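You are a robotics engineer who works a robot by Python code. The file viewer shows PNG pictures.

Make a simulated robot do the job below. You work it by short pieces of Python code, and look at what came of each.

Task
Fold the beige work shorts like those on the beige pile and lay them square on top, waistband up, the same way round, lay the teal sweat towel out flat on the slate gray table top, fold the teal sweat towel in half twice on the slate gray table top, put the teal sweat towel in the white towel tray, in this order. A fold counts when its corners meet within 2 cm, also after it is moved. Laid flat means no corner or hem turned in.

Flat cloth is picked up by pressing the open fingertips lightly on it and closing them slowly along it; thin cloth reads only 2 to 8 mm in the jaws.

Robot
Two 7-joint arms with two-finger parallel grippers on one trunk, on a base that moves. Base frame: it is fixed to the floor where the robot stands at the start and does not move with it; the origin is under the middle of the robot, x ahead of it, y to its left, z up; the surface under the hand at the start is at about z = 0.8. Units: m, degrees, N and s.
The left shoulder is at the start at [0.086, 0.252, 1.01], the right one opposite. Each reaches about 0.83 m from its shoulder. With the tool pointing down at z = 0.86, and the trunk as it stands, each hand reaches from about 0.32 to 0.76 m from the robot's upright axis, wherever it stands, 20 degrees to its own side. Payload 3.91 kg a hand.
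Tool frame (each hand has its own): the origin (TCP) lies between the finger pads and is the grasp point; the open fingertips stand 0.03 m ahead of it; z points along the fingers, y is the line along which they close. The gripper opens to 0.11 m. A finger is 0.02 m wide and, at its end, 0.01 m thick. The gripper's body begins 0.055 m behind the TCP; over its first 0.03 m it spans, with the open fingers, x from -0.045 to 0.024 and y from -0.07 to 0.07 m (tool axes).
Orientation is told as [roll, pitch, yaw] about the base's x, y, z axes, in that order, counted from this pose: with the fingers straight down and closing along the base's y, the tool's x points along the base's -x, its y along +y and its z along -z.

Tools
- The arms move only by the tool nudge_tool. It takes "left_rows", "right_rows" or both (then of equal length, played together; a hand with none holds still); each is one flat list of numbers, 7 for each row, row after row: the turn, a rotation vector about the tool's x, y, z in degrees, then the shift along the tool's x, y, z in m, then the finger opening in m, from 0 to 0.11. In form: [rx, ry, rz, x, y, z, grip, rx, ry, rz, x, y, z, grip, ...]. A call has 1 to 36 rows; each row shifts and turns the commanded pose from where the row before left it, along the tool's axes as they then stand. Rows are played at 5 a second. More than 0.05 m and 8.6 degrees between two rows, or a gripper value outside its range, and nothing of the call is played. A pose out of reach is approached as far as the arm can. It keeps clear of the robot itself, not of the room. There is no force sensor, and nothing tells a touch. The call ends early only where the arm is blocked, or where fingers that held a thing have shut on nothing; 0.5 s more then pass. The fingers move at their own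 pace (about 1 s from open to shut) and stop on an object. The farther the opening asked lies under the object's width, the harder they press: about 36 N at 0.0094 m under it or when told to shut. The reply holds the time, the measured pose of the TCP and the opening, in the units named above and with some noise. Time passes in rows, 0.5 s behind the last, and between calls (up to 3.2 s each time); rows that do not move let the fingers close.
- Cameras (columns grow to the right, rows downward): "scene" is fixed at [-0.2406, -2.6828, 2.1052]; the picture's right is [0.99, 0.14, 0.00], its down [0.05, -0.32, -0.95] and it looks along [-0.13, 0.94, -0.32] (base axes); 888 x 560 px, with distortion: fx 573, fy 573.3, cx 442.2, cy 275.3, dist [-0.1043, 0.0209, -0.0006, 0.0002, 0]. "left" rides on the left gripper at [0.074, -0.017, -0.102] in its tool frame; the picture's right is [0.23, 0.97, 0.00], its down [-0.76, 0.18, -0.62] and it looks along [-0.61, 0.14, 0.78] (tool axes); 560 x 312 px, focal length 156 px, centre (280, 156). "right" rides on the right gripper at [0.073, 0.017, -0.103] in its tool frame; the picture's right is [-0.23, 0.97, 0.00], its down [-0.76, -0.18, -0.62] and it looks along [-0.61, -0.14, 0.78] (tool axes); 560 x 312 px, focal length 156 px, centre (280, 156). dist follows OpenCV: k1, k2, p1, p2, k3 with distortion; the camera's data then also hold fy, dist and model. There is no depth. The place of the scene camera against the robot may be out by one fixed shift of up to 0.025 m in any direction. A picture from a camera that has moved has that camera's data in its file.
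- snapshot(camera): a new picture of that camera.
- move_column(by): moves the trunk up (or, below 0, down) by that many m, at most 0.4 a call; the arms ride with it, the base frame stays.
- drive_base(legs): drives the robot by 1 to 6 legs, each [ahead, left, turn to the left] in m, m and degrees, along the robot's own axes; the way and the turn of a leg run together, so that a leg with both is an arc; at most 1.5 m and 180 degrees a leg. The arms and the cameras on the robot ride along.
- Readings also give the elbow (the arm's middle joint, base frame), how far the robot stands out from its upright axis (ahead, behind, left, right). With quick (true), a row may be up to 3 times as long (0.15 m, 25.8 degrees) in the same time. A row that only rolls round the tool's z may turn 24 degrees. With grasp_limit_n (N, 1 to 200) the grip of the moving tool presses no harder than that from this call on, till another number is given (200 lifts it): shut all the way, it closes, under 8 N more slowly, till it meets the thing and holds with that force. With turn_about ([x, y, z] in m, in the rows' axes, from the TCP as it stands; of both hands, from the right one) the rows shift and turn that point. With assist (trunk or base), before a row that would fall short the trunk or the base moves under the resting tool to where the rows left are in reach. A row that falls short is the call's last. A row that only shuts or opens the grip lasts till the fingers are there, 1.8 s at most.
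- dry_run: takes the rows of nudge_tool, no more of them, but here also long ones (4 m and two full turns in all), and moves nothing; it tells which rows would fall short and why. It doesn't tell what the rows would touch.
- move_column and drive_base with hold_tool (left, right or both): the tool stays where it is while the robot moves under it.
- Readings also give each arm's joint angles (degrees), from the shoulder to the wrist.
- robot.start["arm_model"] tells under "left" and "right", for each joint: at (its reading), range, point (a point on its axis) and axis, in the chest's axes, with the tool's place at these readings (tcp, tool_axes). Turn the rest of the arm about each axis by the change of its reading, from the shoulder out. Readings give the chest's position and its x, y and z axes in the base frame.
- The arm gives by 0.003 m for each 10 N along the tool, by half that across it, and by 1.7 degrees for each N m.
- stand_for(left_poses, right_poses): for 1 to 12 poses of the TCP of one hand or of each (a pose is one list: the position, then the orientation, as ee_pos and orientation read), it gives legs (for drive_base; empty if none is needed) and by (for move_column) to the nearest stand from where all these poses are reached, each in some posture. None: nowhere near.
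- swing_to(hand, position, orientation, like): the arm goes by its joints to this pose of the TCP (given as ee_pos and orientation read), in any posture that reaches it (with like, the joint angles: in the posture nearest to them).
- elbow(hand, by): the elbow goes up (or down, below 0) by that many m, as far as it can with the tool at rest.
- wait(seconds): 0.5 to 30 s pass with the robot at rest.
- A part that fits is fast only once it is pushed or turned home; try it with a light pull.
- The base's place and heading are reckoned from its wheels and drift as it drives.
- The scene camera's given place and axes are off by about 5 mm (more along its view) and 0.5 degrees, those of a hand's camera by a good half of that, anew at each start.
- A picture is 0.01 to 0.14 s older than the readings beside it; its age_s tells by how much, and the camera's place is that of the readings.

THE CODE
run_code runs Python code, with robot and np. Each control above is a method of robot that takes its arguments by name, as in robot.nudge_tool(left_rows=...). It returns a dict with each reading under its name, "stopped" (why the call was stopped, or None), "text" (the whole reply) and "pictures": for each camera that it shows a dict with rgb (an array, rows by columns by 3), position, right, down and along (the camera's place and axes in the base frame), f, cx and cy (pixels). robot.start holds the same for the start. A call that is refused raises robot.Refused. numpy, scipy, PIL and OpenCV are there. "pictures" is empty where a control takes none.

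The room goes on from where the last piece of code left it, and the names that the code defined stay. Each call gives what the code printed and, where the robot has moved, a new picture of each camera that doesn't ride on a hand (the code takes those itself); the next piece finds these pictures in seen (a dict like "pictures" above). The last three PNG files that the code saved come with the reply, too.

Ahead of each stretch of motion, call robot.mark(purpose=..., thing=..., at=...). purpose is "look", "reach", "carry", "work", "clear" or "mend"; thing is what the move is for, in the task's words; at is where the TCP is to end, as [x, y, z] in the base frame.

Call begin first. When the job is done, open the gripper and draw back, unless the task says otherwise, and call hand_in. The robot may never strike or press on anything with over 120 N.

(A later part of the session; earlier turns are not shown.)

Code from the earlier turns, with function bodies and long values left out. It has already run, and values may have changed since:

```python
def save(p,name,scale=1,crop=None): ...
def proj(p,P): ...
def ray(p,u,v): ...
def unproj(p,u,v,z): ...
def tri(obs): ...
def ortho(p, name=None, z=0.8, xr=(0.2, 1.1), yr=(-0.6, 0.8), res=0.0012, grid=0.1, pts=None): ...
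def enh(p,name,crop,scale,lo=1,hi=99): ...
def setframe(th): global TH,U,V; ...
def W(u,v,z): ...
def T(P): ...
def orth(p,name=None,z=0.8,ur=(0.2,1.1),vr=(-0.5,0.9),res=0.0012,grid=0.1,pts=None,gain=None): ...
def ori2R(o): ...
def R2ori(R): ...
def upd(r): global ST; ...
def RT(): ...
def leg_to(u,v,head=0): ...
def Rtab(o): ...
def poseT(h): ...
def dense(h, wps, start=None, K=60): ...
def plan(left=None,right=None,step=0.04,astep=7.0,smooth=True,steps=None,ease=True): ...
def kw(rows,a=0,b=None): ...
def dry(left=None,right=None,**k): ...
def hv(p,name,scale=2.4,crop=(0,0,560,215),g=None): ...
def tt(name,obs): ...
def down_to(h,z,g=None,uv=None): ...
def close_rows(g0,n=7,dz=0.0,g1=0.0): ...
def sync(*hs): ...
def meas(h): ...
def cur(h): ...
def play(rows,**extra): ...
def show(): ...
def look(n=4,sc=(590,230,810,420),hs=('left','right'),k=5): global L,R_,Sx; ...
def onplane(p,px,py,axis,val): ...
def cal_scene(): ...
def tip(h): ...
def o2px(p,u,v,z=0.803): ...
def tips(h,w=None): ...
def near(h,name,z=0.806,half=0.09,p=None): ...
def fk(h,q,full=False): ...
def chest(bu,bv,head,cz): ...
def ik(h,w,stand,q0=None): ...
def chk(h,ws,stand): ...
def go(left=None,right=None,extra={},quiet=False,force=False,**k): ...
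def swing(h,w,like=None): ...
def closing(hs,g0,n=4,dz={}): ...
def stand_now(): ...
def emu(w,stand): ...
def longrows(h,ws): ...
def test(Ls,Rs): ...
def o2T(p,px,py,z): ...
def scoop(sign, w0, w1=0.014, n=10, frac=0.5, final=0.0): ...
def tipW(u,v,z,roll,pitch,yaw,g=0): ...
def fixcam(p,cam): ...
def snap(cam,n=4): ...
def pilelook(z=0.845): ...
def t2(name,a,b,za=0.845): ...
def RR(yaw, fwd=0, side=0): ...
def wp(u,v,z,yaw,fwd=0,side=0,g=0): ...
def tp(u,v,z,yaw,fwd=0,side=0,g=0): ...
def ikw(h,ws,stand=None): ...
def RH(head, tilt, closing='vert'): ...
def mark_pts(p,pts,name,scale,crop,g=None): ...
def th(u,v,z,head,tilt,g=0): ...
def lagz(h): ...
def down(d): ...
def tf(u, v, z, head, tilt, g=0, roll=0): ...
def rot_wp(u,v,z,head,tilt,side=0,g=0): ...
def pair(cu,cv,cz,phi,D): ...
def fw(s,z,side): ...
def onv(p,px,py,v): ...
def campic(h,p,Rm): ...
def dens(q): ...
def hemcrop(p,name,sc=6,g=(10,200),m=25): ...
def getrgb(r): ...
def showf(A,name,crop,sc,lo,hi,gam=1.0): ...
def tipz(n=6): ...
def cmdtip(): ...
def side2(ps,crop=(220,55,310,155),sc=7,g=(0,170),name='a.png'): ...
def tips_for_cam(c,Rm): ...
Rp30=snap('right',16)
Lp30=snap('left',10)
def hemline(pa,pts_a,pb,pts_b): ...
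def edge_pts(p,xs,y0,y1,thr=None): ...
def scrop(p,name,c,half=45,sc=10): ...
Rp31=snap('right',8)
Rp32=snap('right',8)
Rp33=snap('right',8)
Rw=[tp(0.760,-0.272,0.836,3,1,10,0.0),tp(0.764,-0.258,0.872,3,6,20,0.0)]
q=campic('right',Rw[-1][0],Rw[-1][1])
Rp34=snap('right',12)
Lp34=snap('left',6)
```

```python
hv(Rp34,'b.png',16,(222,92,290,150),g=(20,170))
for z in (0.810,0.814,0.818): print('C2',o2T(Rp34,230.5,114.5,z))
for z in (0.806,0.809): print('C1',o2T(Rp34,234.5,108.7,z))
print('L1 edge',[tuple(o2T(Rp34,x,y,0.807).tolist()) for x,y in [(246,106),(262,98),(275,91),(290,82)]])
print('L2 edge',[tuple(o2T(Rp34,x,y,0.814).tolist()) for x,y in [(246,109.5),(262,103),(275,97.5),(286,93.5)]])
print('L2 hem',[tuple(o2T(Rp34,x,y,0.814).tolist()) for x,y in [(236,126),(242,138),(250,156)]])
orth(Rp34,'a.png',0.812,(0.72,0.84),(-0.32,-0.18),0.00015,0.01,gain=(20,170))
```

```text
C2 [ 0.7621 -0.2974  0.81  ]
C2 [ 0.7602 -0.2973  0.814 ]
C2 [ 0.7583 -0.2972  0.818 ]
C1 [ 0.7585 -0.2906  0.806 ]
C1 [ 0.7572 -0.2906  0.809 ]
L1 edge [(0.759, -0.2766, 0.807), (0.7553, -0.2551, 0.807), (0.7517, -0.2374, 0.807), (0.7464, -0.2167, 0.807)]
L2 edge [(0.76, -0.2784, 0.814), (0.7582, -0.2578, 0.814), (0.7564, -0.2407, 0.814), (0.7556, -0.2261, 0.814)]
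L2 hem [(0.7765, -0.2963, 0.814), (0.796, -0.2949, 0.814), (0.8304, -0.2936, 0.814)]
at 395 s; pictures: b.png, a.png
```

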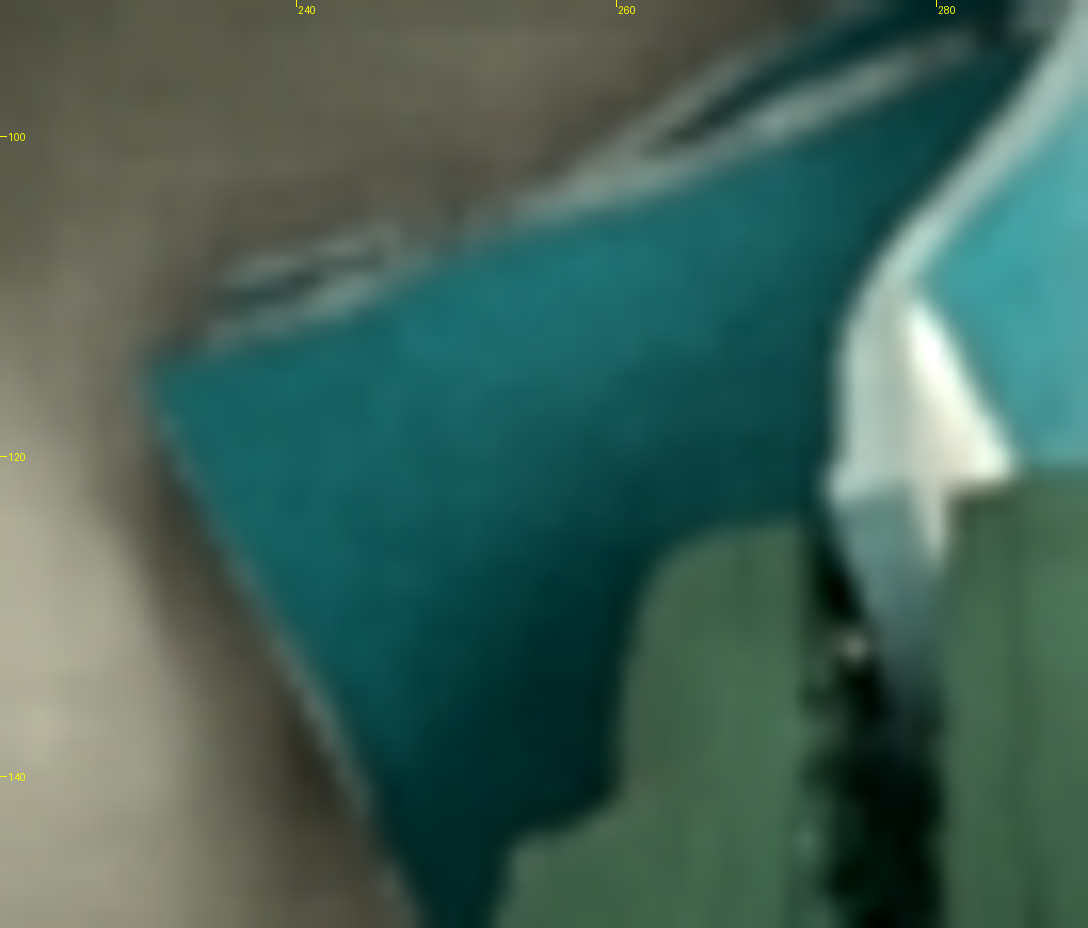

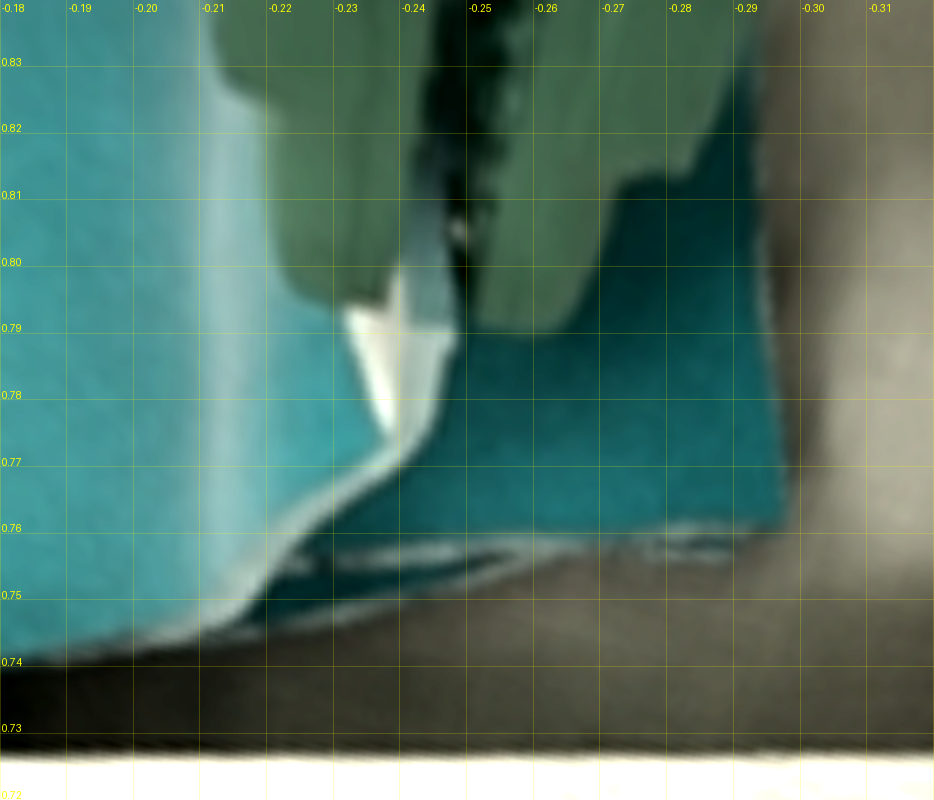

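```python
Sp34=snap('scene',10); scrop(Sp34,'a.png',(0.82,-0.25,0.86),half=32,sc=14)
side2([Lp30,Lp34],crop=(105,0,205,130),sc=6,g=(10,200),name='b.png')
for z in (0.826,0.836,0.846): print(z,'before',o2T(Lp30,164,108,z),o2T(Lp30,179,110,z),'now',o2T(Lp34,158,104.5,z),o2T(Lp34,174,106.5,z))
```

```text
0.826 before [ 0.8935 -0.2885  0.826 ] [ 0.8902 -0.2609  0.826 ] now [ 0.8888 -0.2973  0.826 ] [ 0.885  -0.2683  0.826 ]
0.836 before [ 0.8847 -0.2796  0.836 ] [ 0.8815 -0.2533  0.836 ] now [ 0.8801 -0.2881  0.836 ] [ 0.8765 -0.2603  0.836 ]
0.846 before [ 0.8758 -0.2707  0.846 ] [ 0.8727 -0.2456  0.846 ] now [ 0.8715 -0.2788  0.846 ] [ 0.868  -0.2524  0.846 ]
at 395 s; pictures: a.png, t.png, b.png
```

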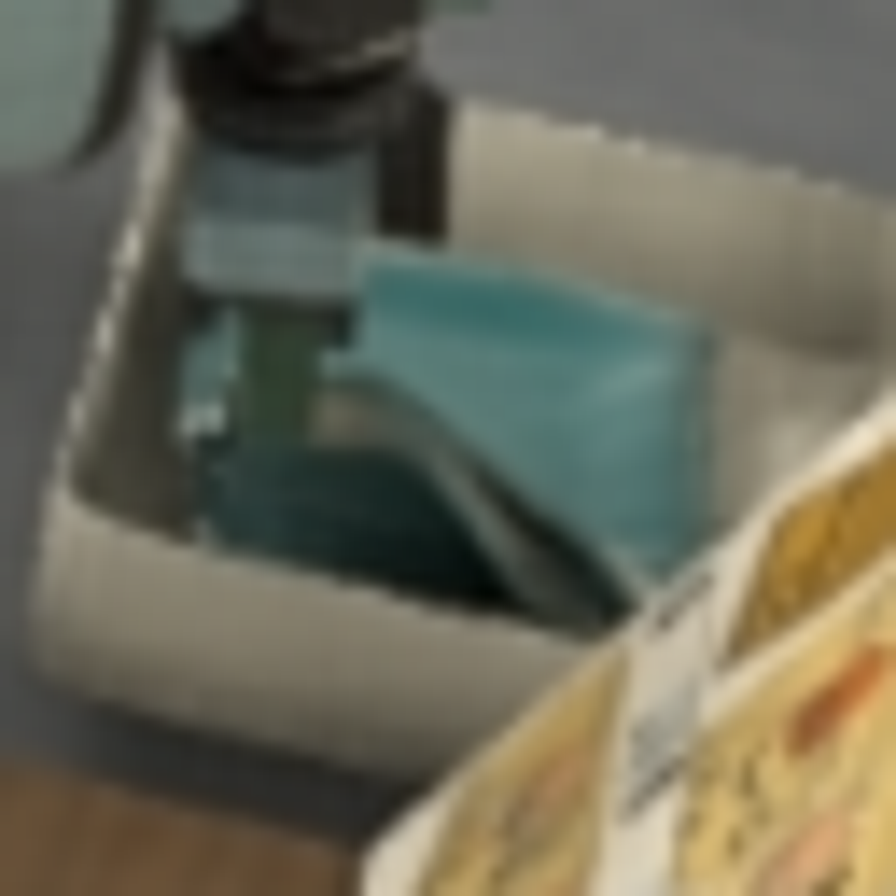

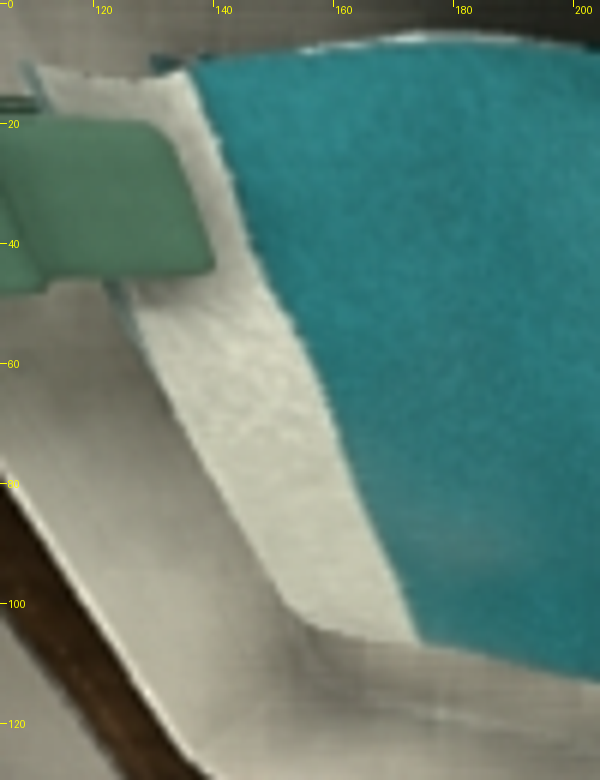

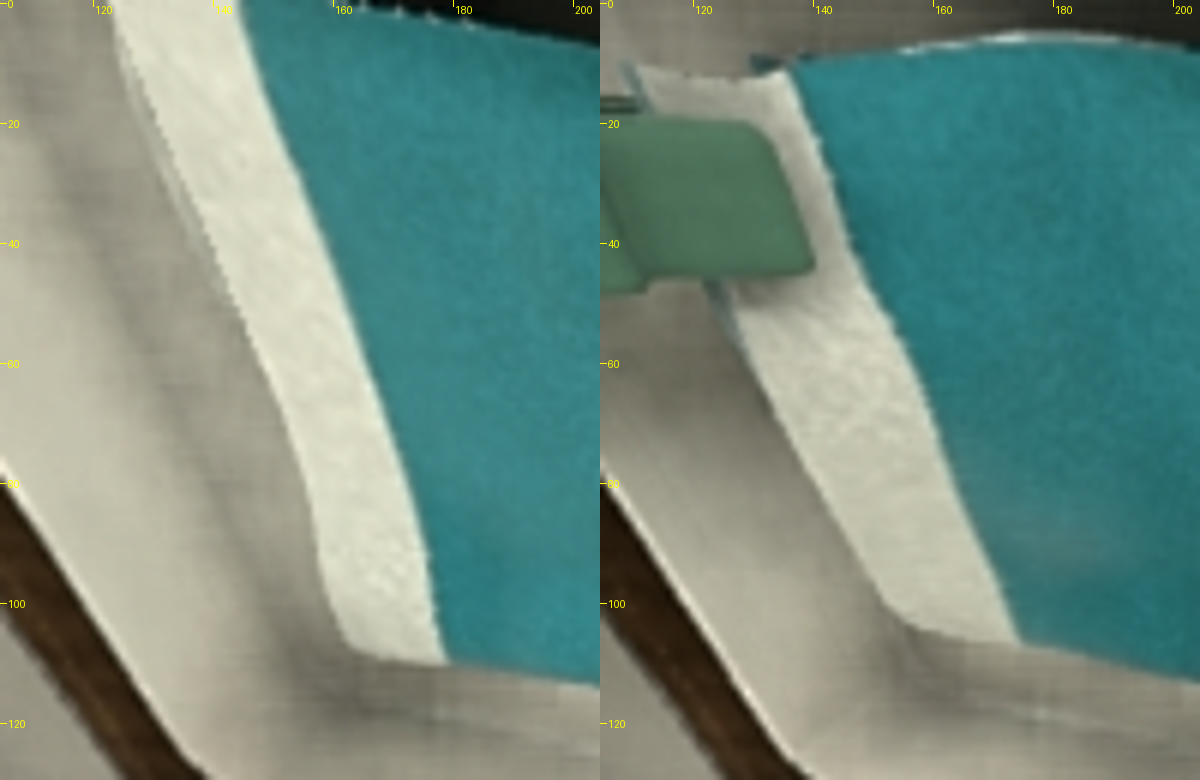

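```python
Rw=[tp(0.778,-0.256,0.882,3,10,20,0.0),tp(0.787,-0.258,0.874,3,9,19,0.0),tp(0.780,-0.266,0.850,3,5,14,0.0)]
robot.mark(purpose="mend",thing="teal sweat towel",at=W(*tp(0.769,-0.273,0.823,3,0,7)[0]).tolist())
go(None,Rw,step=0.008)
Rp35=snap('right',12); hv(Rp35,'a.png',2.4,(0,0,560,230)); hv(Rp35,'b.png',10,(215,70,325,165),g=(10,180))
Lp35=snap('left',6); side2([Lp30,Lp35],crop=(105,0,205,130),sc=6,g=(10,200),name='c.png')
print(np.round(o2px(Rp35,0.7602,-0.2973,0.814),1),np.round(o2px(Rp35,0.758,-0.2906,0.807),1))
```

```text
left [ 0.785  -0.0803  0.9643] [ -5.  -10.1  -1.5] lag mm [ 0.2 -1.  -0.1] w 0.05 q [119.3, 7.2, -79.2, 52.8, 79.9, -87.8, 43.5]
right [ 0.7773 -0.2726  0.8787] [13.7 -5.8  3. ] lag mm [-0.2  0.7 -0.3] w 0.0063 q [107.5, 20.7, -73.3, 59.1, -97.5, 82.4, -148.4]
base [ 0.114 -0.128] -0.6 t 396.6 stopped None chest [ 0.164 -0.127  1.114] [-0.369, 0.145]
[238.7 106. ] [243.8  99.8]
at 397 s; pictures: scene, b.png, t.png, c.png
```

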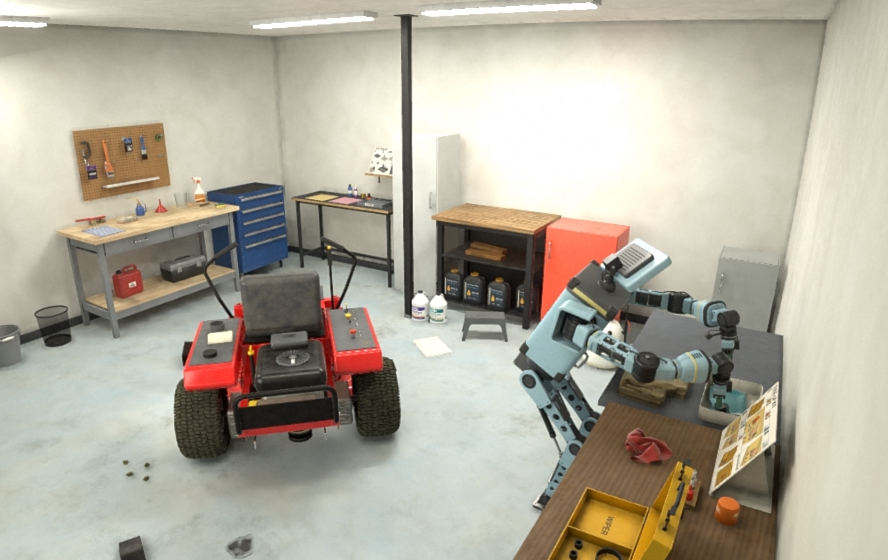

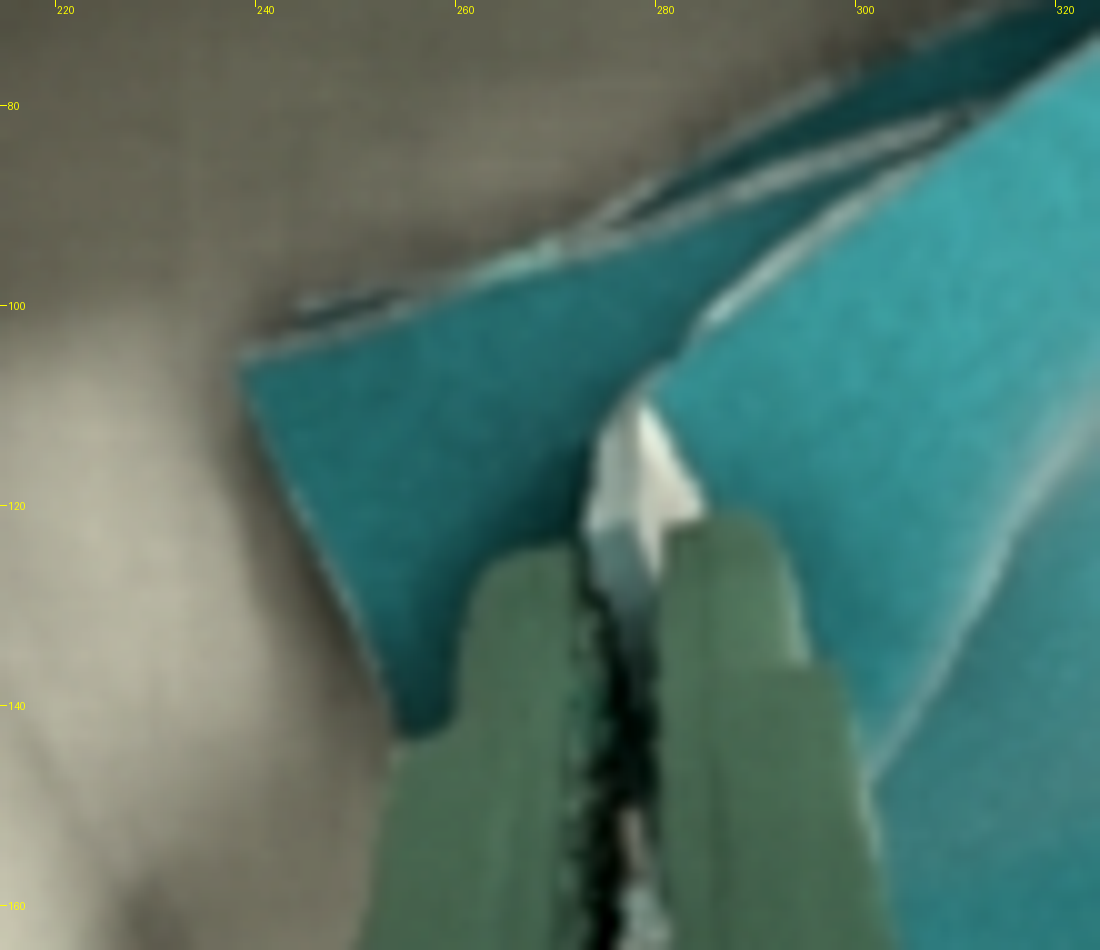

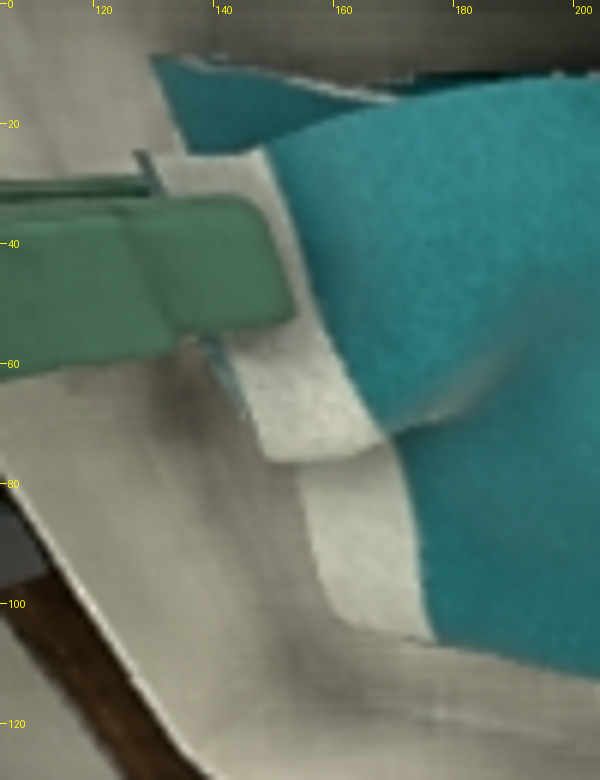

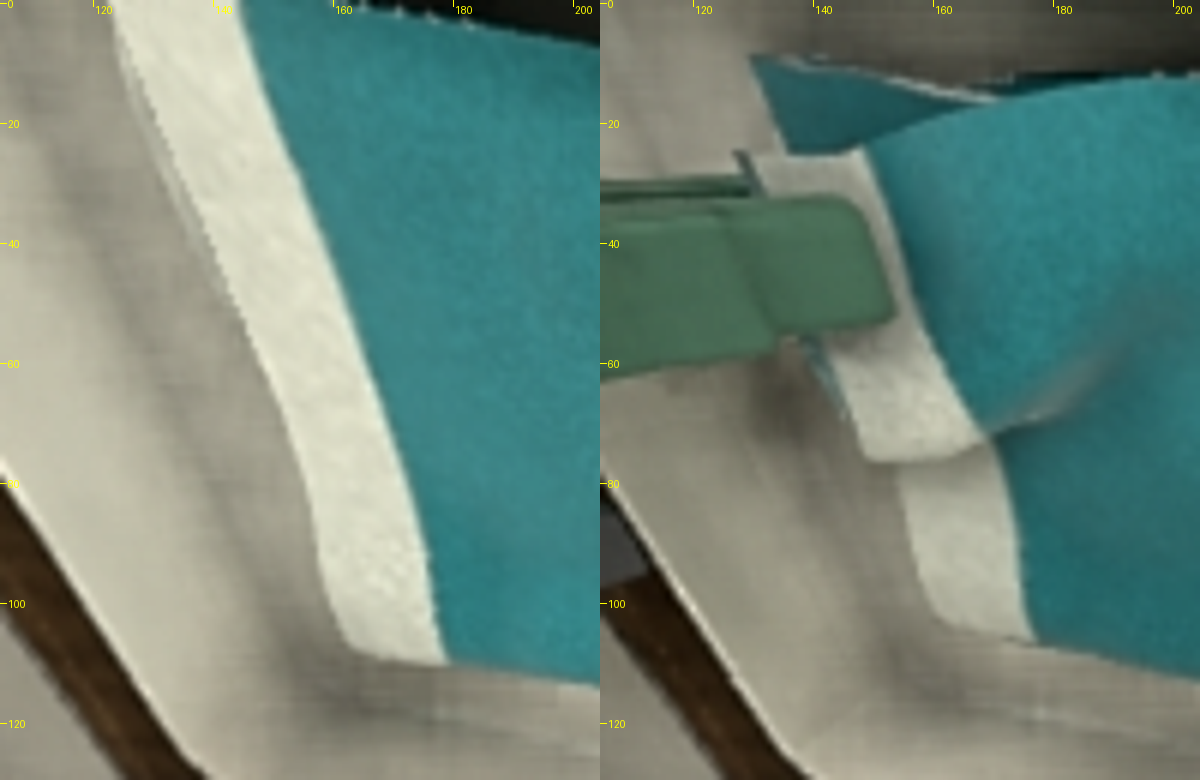

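```python
tt('C2',[(Rp34,230.5,114.5),(Lp35,129.7,8.7)]); tt('C2',[(Rp35,238.3,105.5),(Lp35,129.7,8.7)])
Rw=[tp(0.772,-0.272,0.834,3,1,9,0.0),tp(0.768,-0.2745,0.8215,3,0,7,0.0)]
robot.mark(purpose="mend",thing="teal sweat towel",at=W(*Rw[-1][0]).tolist())
go(None,Rw,step=0.006)
Rp36=snap('right',8); hv(Rp36,'b.png',10,(215,70,325,165),g=(10,180))
Lp36=snap('left',6); side2([Lp30,Lp36],crop=(105,0,205,130),sc=6,g=(10,200),name='c.png')
print(np.round(o2px(Rp36,0.7602,-0.2973,0.814),1))
Sp36=snap('scene',10); scrop(Sp36,'a.png',(0.82,-0.25,0.86),half=32,sc=14)
```

```text
C2 [ 0.7636 -0.2974  0.8048] [0.0009, 0.0009]
C2 [ 0.7634 -0.2982  0.8036] [0.0004, 0.0004]
left [ 0.7849 -0.0803  0.9644] [ -5.  -10.1  -1.5] lag mm [ 0.1 -0.9 -0. ] w 0.05 q [119.3, 7.2, -79.2, 52.8, 79.9, -87.7, 43.5]
right [ 0.7679 -0.2772  0.8517] [ 6.9 -0.3  2.9] lag mm [-0.1  0.9  0.4] w 0.0063 q [107.6, 17.0, -77.0, 53.8, -99.0, 86.9, -148.2]
base [ 0.114 -0.128] -0.6 t 397.9 stopped None chest [ 0.164 -0.127  1.114] [-0.369, 0.145]
[253.9 125.9]
at 398 s; pictures: scene, t.png, c.png, a.png
```

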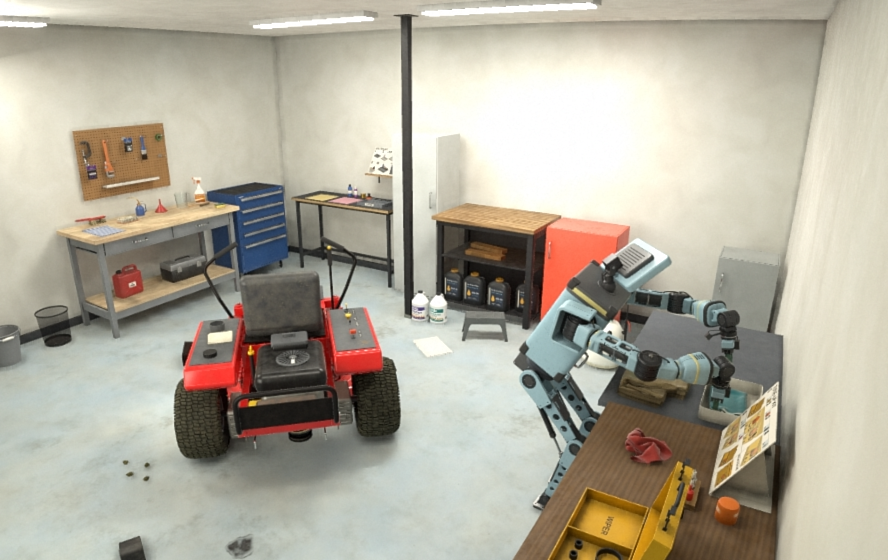

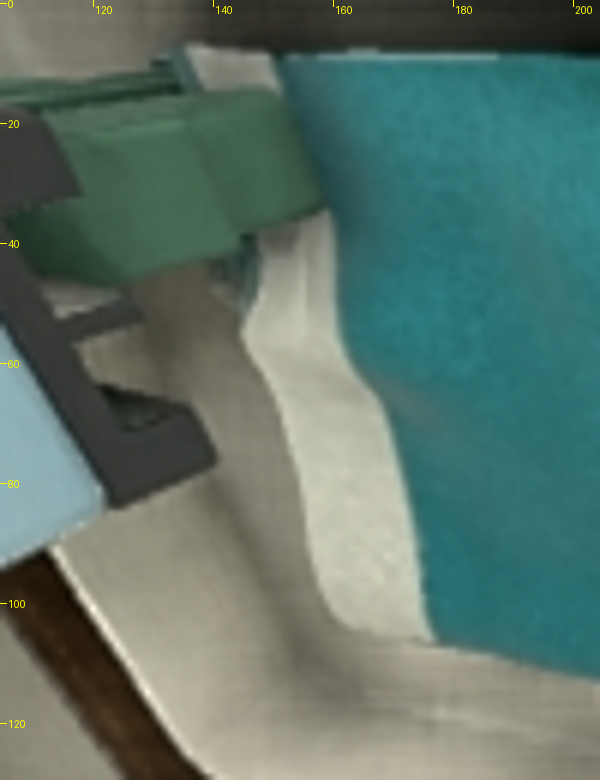

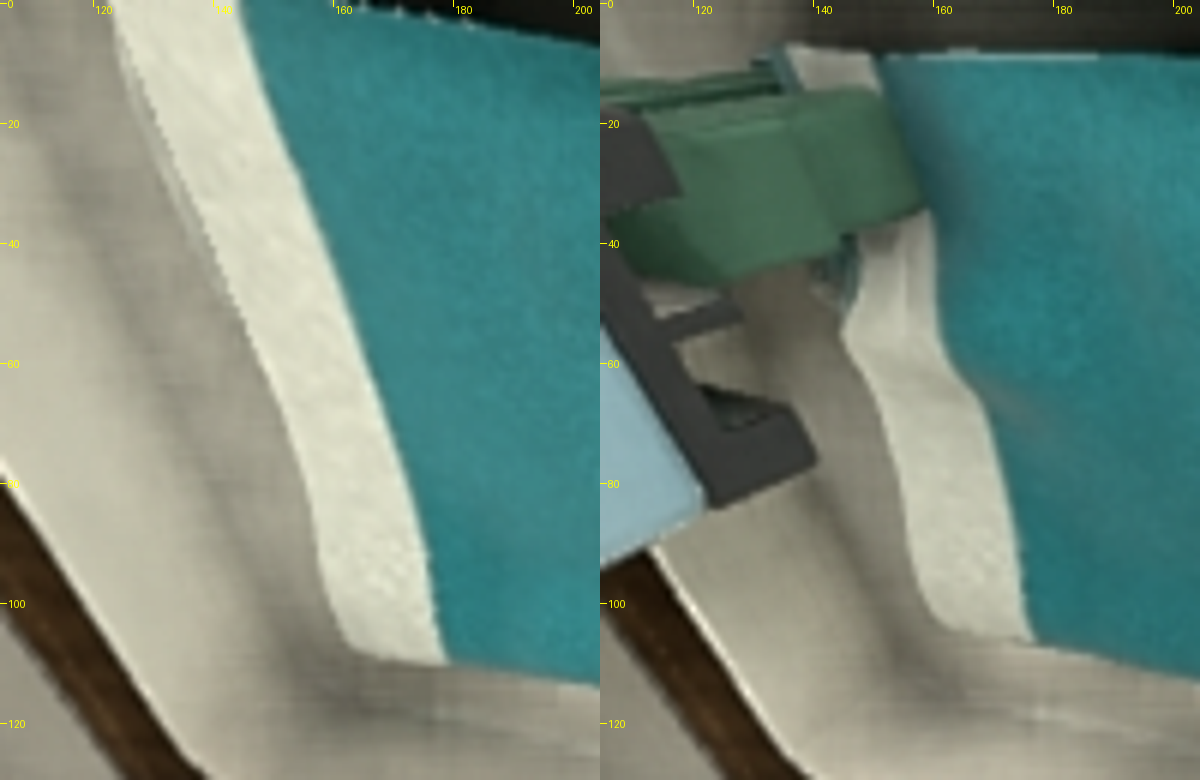

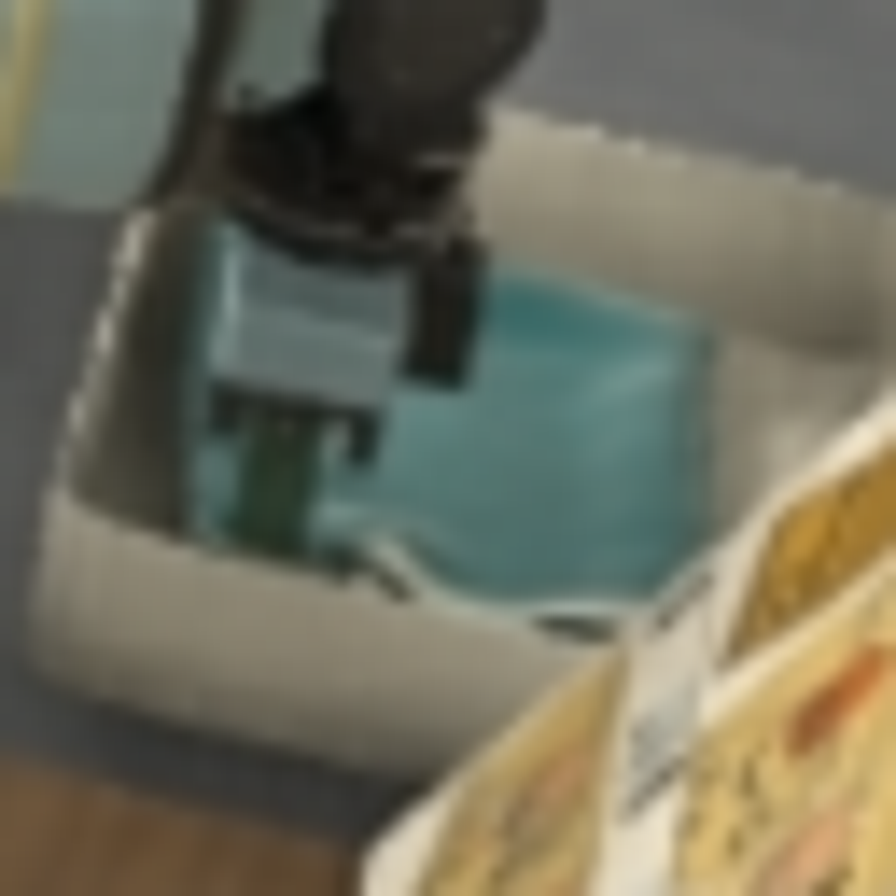

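```python
robot.mark(purpose="clear",thing="teal sweat towel",at=W(0.768,-0.293,0.850).tolist())
ws=[0.0065,0.014,0.022,0.030,0.040]
rows=np.array([[0,0,0,0,-0.5*(ws[i+1]-ws[i]),0,ws[i+1]] for i in range(4)],float)
play({'right':rows}); show()
Rp37=snap('right',8); hv(Rp37,'b.png',10,(215,70,325,165),g=(10,180))
Lp37=snap('left',6); hv(Lp37,'c.png',6,(105,0,205,130),g=(10,200))
print(np.round(o2px(Rp37,0.7602,-0.2973,0.814),1))
```

```text
left [ 0.7849 -0.0803  0.9643] [ -5.  -10.1  -1.5] lag mm [ 0.1 -0.9 -0.1] w 0.05 q [119.3, 7.2, -79.2, 52.8, 79.9, -87.7, 43.5]
right [ 0.7686 -0.2942  0.8491] [ 7.  -0.3  2.8] lag mm [-0.2  0.5 -0.1] w 0.0403 q [107.2, 19.0, -76.9, 54.5, -98.8, 86.7, -149.4]
base [ 0.114 -0.128] -0.6 t 399.1 stopped None chest [ 0.164 -0.127  1.114] [-0.369, 0.145]
[271.  122.9]
at 399 s; pictures: scene, b.png, c.png
```

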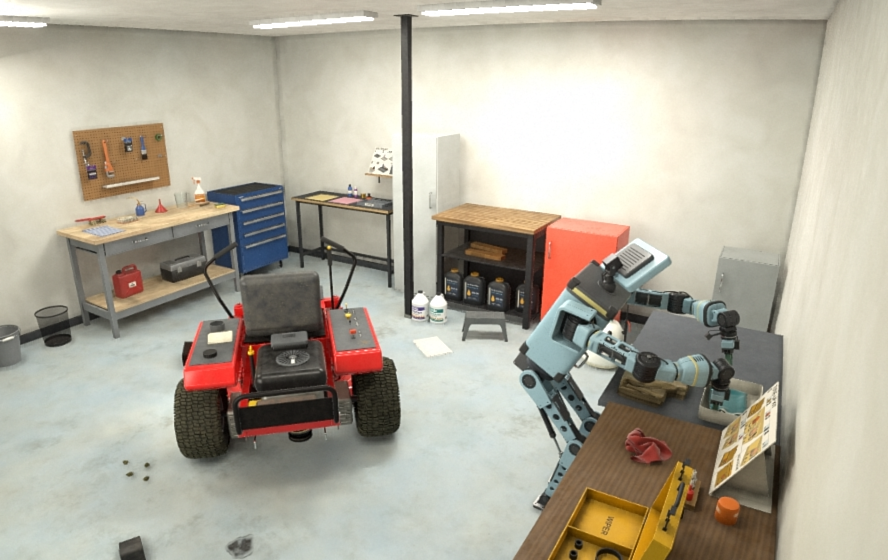

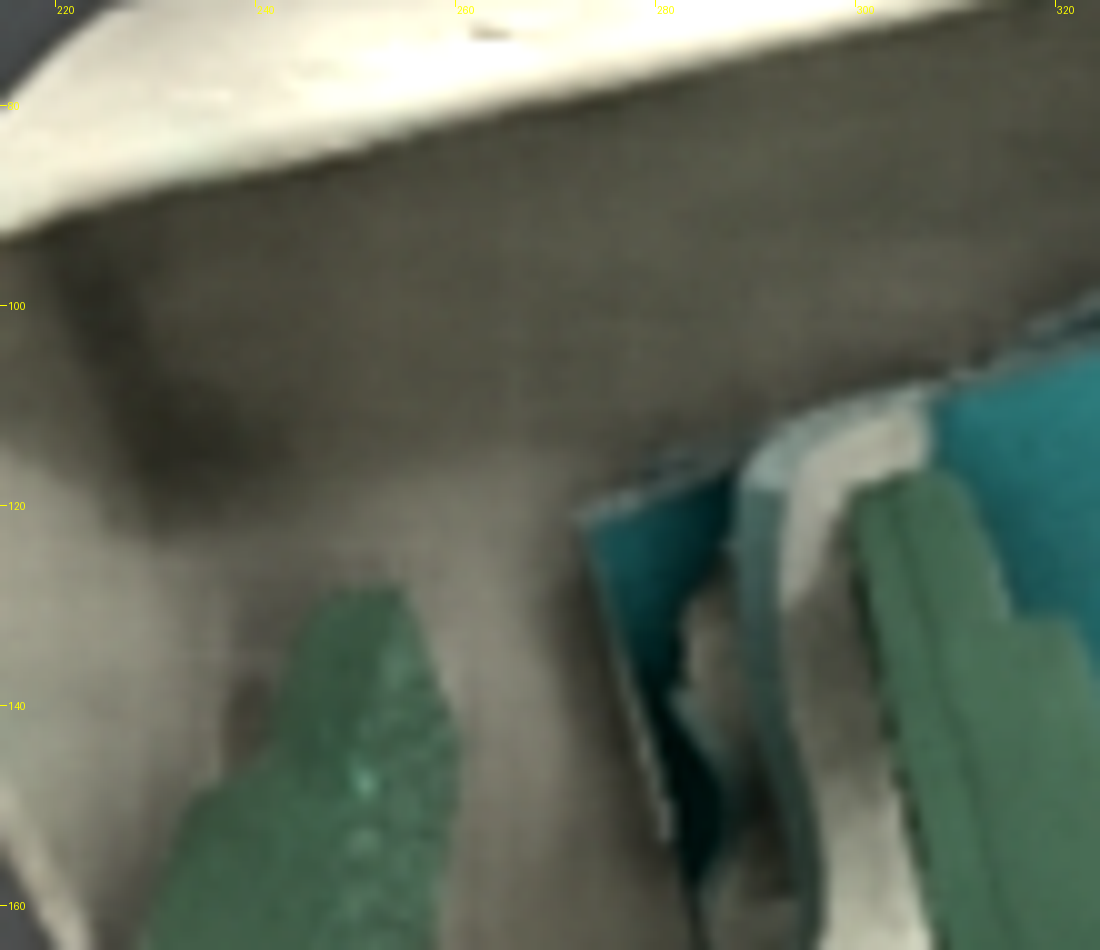

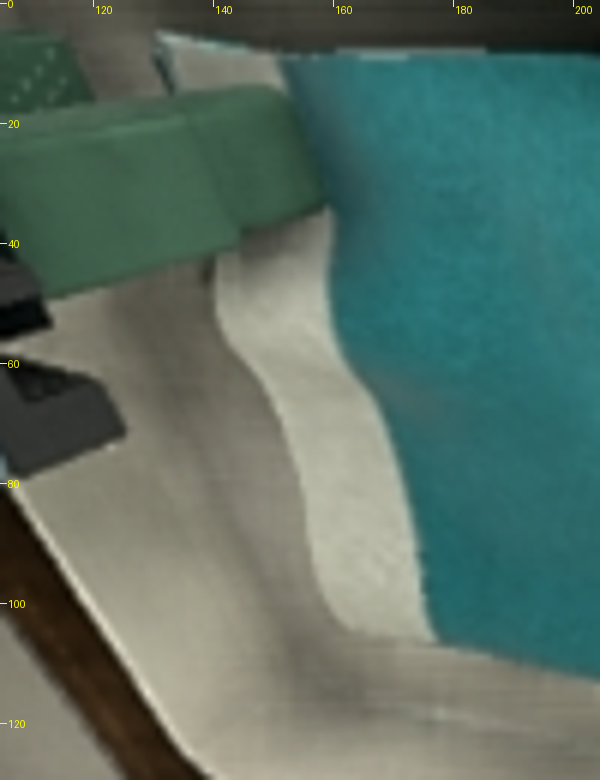

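```python
A37=snap('right',30)['rgb'].astype(float)
showf(A37,'a.png',(262,105,312,180),13,0,130,0.75)
hv(Rp36,'b.png',13,(245,105,305,180),g=(0,150))
hv(Rp33,'c.png',13,(245,105,305,180),g=(0,150))
for x,y in [(287,126),(283,131),(282,139),(287,146),(287,154),(285,158),(287,170)]: print((x,y),o2T(Rp37,x,y,0.822),o2T(Rp37,x,y,0.83))
```

```text
(287, 126) [ 0.7629 -0.2833  0.822 ] [ 0.7587 -0.284   0.83  ]
(283, 131) [ 0.7671 -0.2878  0.822 ] [ 0.7627 -0.2882  0.83  ]
(282, 139) [ 0.7755 -0.2902  0.822 ] [ 0.7705 -0.2905  0.83  ]
(287, 146) [ 0.7849 -0.2866  0.822 ] [ 0.7793 -0.2871  0.83  ]
(287, 154) [ 0.7949 -0.2882  0.822 ] [ 0.7887 -0.2885  0.83  ]
(285, 158) [ 0.7996 -0.2911  0.822 ] [ 0.7931 -0.2913  0.83  ]
(287, 170) [ 0.8173 -0.2916  0.822 ] [ 0.8098 -0.2917  0.83  ]
at 399 s; pictures: a.png, b.png, c.png
```

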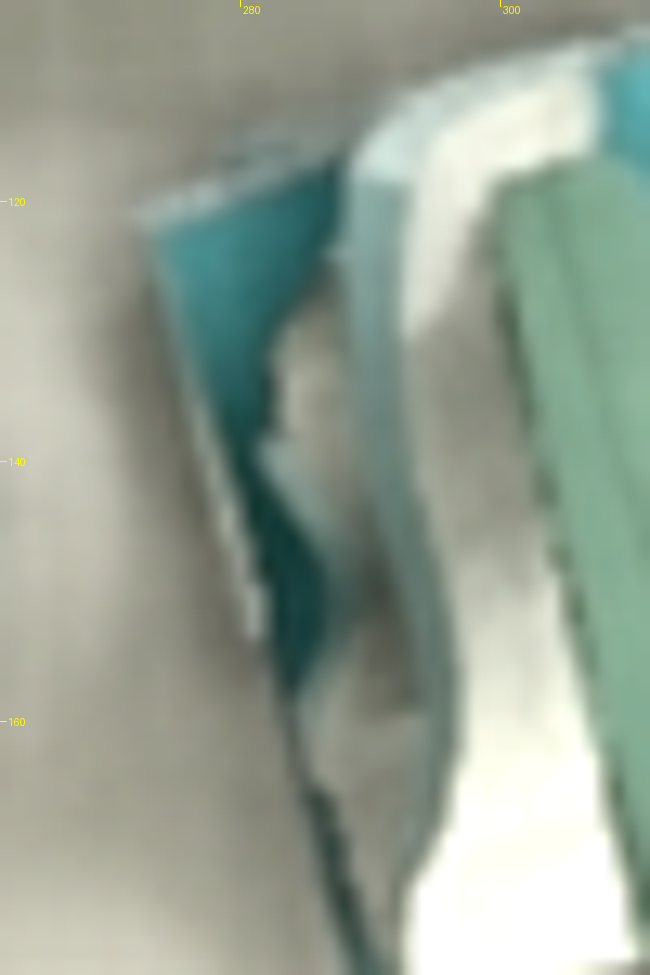

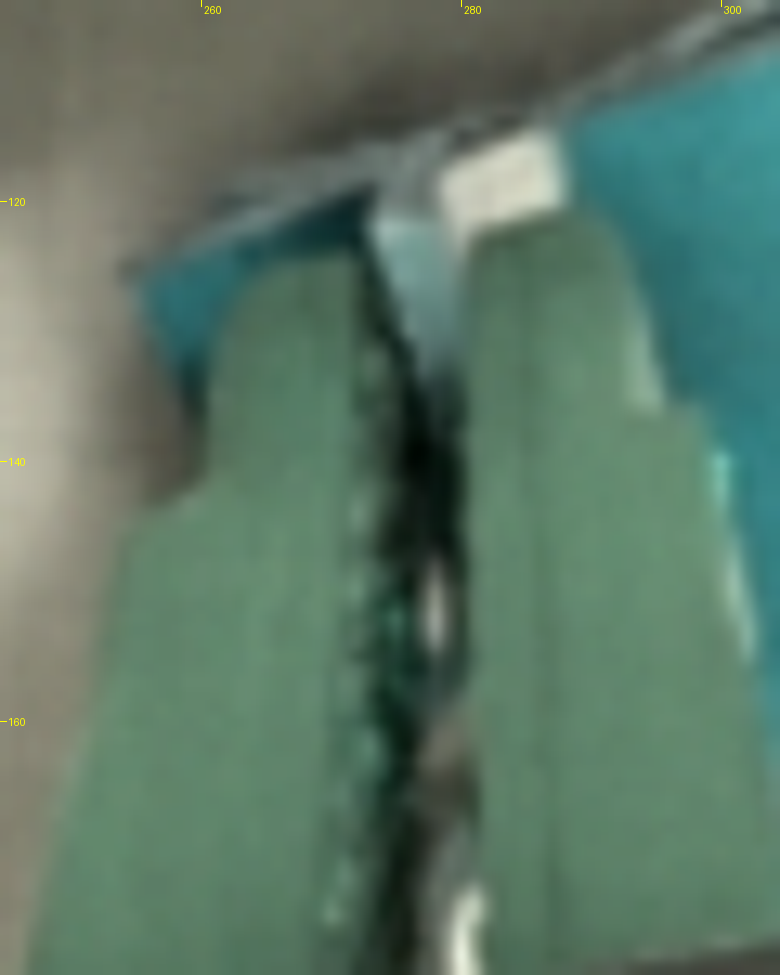

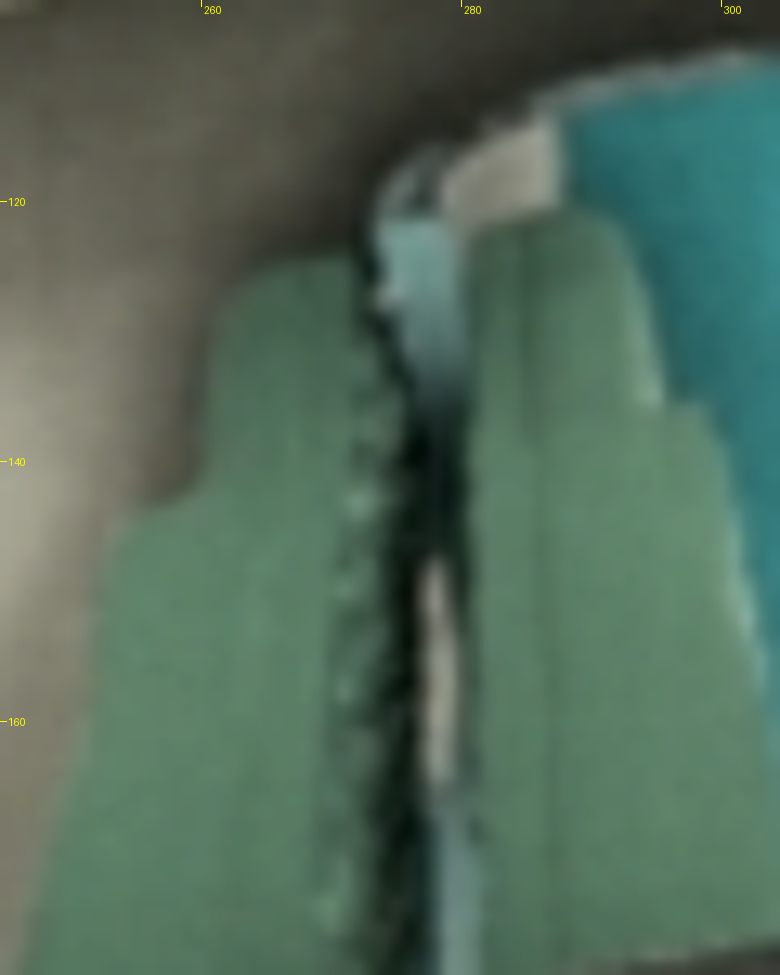

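```python
robot.mark(purpose="clear",thing="teal sweat towel",at=W(0.770,-0.292,0.885).tolist())
go(None,[tp(0.7685,-0.290,0.835,3,0,7,0.04),tp(0.772,-0.290,0.856,3,1,7,0.04)],steps=[0.006,0.012])
Rp38=snap('right',16); hv(Rp38,'b.png',9,(235,75,345,180),g=(0,170))
Lp38=snap('left',8); hv(Lp38,'c.png',6,(105,0,205,130),g=(10,200))
hv(Rp38,'a.png',2.4,(0,0,560,230))
```

```text
left [ 0.785  -0.0803  0.9642] [ -5.  -10.1  -1.5] lag mm [ 0.2 -1.  -0.2] w 0.05 q [119.3, 7.2, -79.2, 52.8, 79.9, -87.8, 43.5]
right [ 0.7716 -0.2935  0.8852] [ 6.9 -1.3  2.9] lag mm [ 0.1  0.2 -0.6] w 0.0403 q [110.2, 19.5, -76.1, 56.0, -98.1, 89.2, -148.4]
base [ 0.114 -0.128] -0.6 t 400.6 stopped None chest [ 0.164 -0.127  1.114] [-0.369, 0.145]
at 401 s; pictures: scene, b.png, c.png, a.png
```

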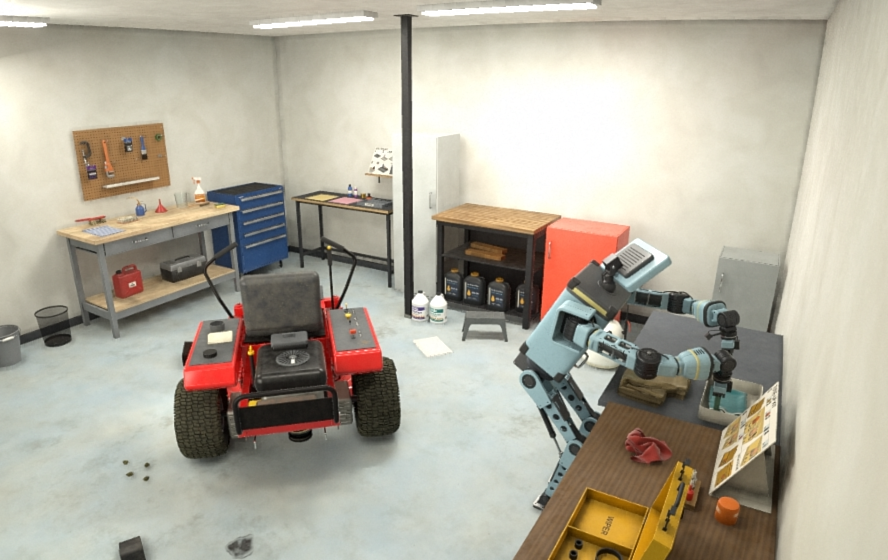

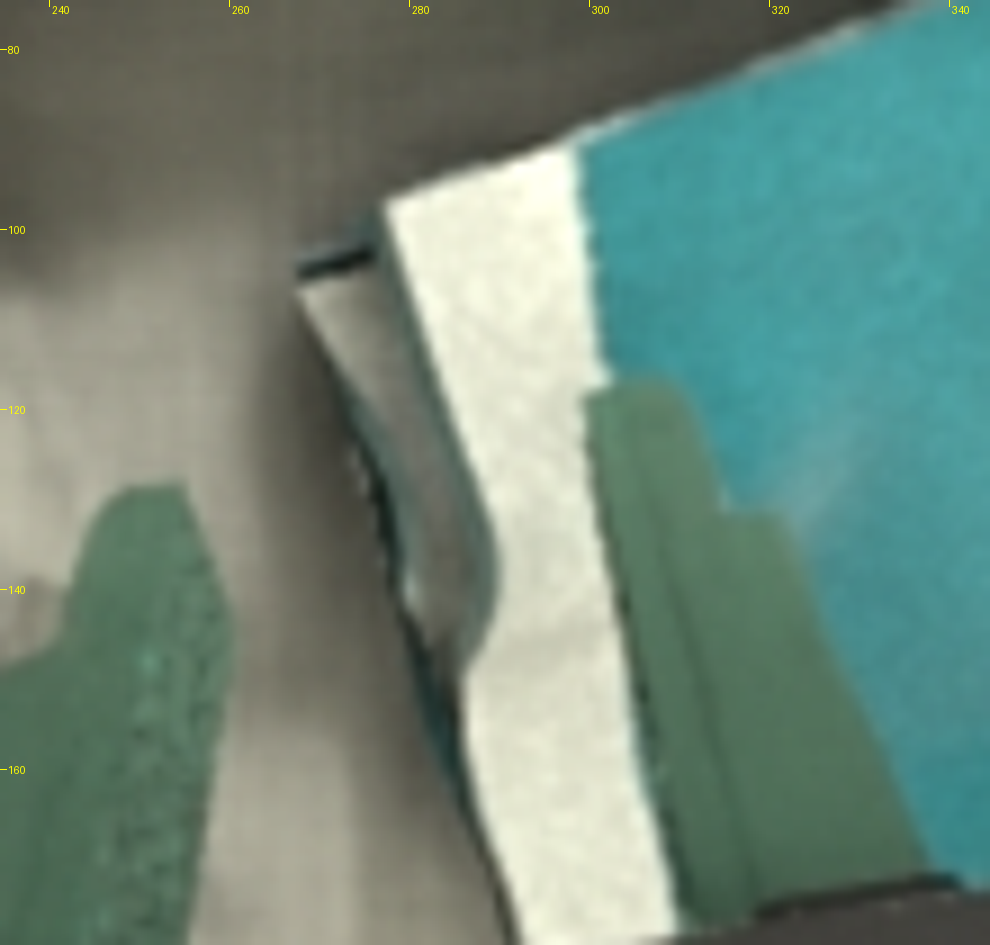

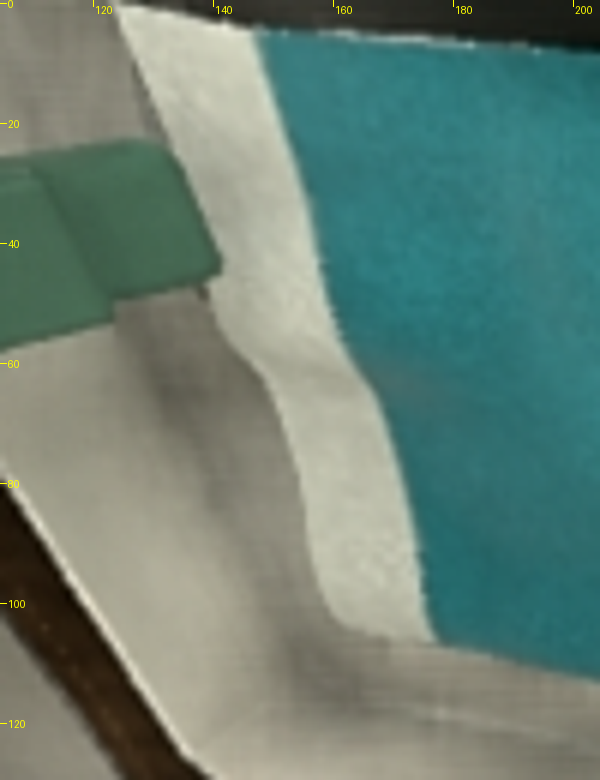

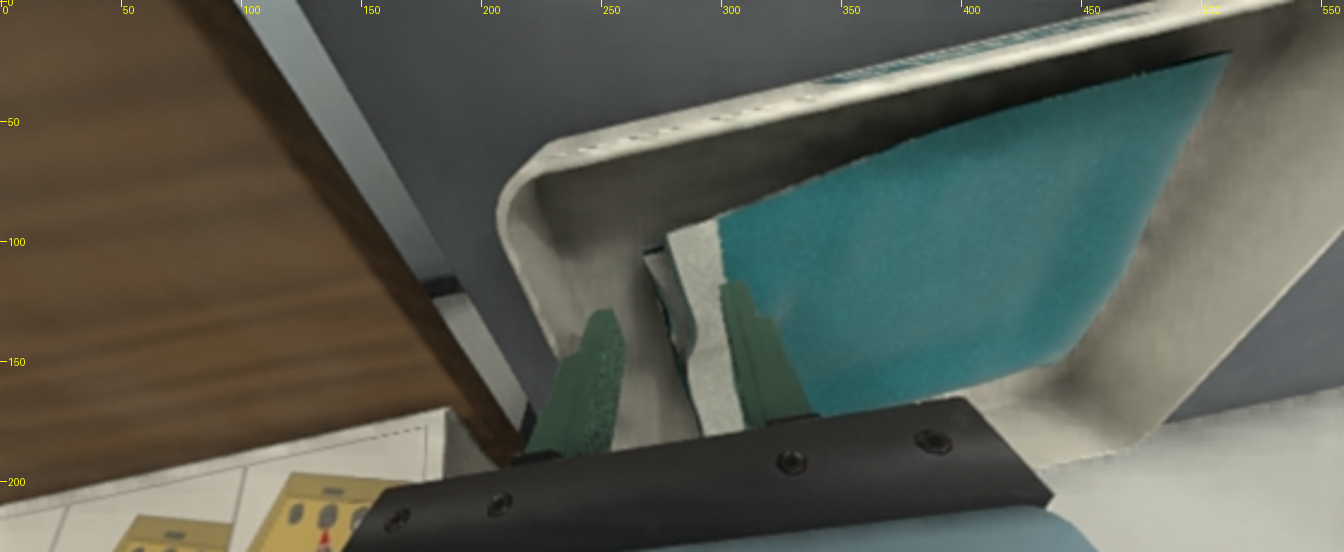

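```python
hv(Rp38,'b.png',20,(258,88,300,125),g=(0,170))
tt('C3',[(Rp38,277.5,97),(Lp38,123.3,0.7)])
for z in (0.826,0.83,0.834,0.838): print('C3',o2T(Rp38,277.5,97,z),o2T(Lp38,123.3,0.7,z))
for z in (0.818,0.822,0.826): print('C4',o2T(Rp38,267.3,106.3,z))
print('C2',o2T(Rp38,267.5,103.8,0.813), 'pred C1 px',np.round(o2px(Rp38,0.758,-0.2906,0.807),1))
# ruck: L4 hem from the two cameras
hemline(Lp38,[(126,7),(130,17),(140,50),(143,56),(149,62),(153,73),(155.5,85)],Rp38,[(277.5,97),(283,112),(288.5,128),(290,138),(289,145),(286,151),(287,162),(290,173),(293,180)])
Sp38=snap('scene',10); scrop(Sp38,'a.png',(0.82,-0.25,0.86),half=32,sc=14)
```

```text
C3 [ 0.7507 -0.2846  0.8238] [0.0006, 0.0006]
C3 [ 0.7494 -0.2847  0.826 ] [ 0.7507 -0.2829  0.826 ]
C3 [ 0.748  -0.2849  0.83  ] [ 0.7497 -0.2795  0.83  ]
C3 [ 0.7467 -0.2851  0.834 ] [ 0.7487 -0.276   0.834 ]
C3 [ 0.7454 -0.2853  0.838 ] [ 0.7477 -0.2726  0.838 ]
C4 [ 0.7595 -0.2971  0.818 ]
C4 [ 0.758 -0.297  0.822]
C4 [ 0.7565 -0.2969  0.826 ]
C2 [ 0.7586 -0.2964  0.813 ] pred C1 px [272.  100.3]
(126, 7) (np.float64(0.1), array([ 0.7563, -0.2836,  0.825 ]))
(130, 17) (np.float64(0.05), array([ 0.7646, -0.282 ,  0.827 ]))
(140, 50) (np.float64(0.04), array([ 0.7965, -0.2799,  0.835 ]))
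(143, 56) (np.float64(0.07), array([ 0.8047, -0.2813,  0.8326]))
(149, 62) (np.float64(0.08), array([ 0.8154, -0.2831,  0.8244]))
(153, 73) (np.float64(0.07), array([ 0.8334, -0.2871,  0.8206]))
(155.5, 85) (np.float64(0.02), array([ 0.8506, -0.2873,  0.825 ]))
at 401 s; pictures: b.png, a.png
```

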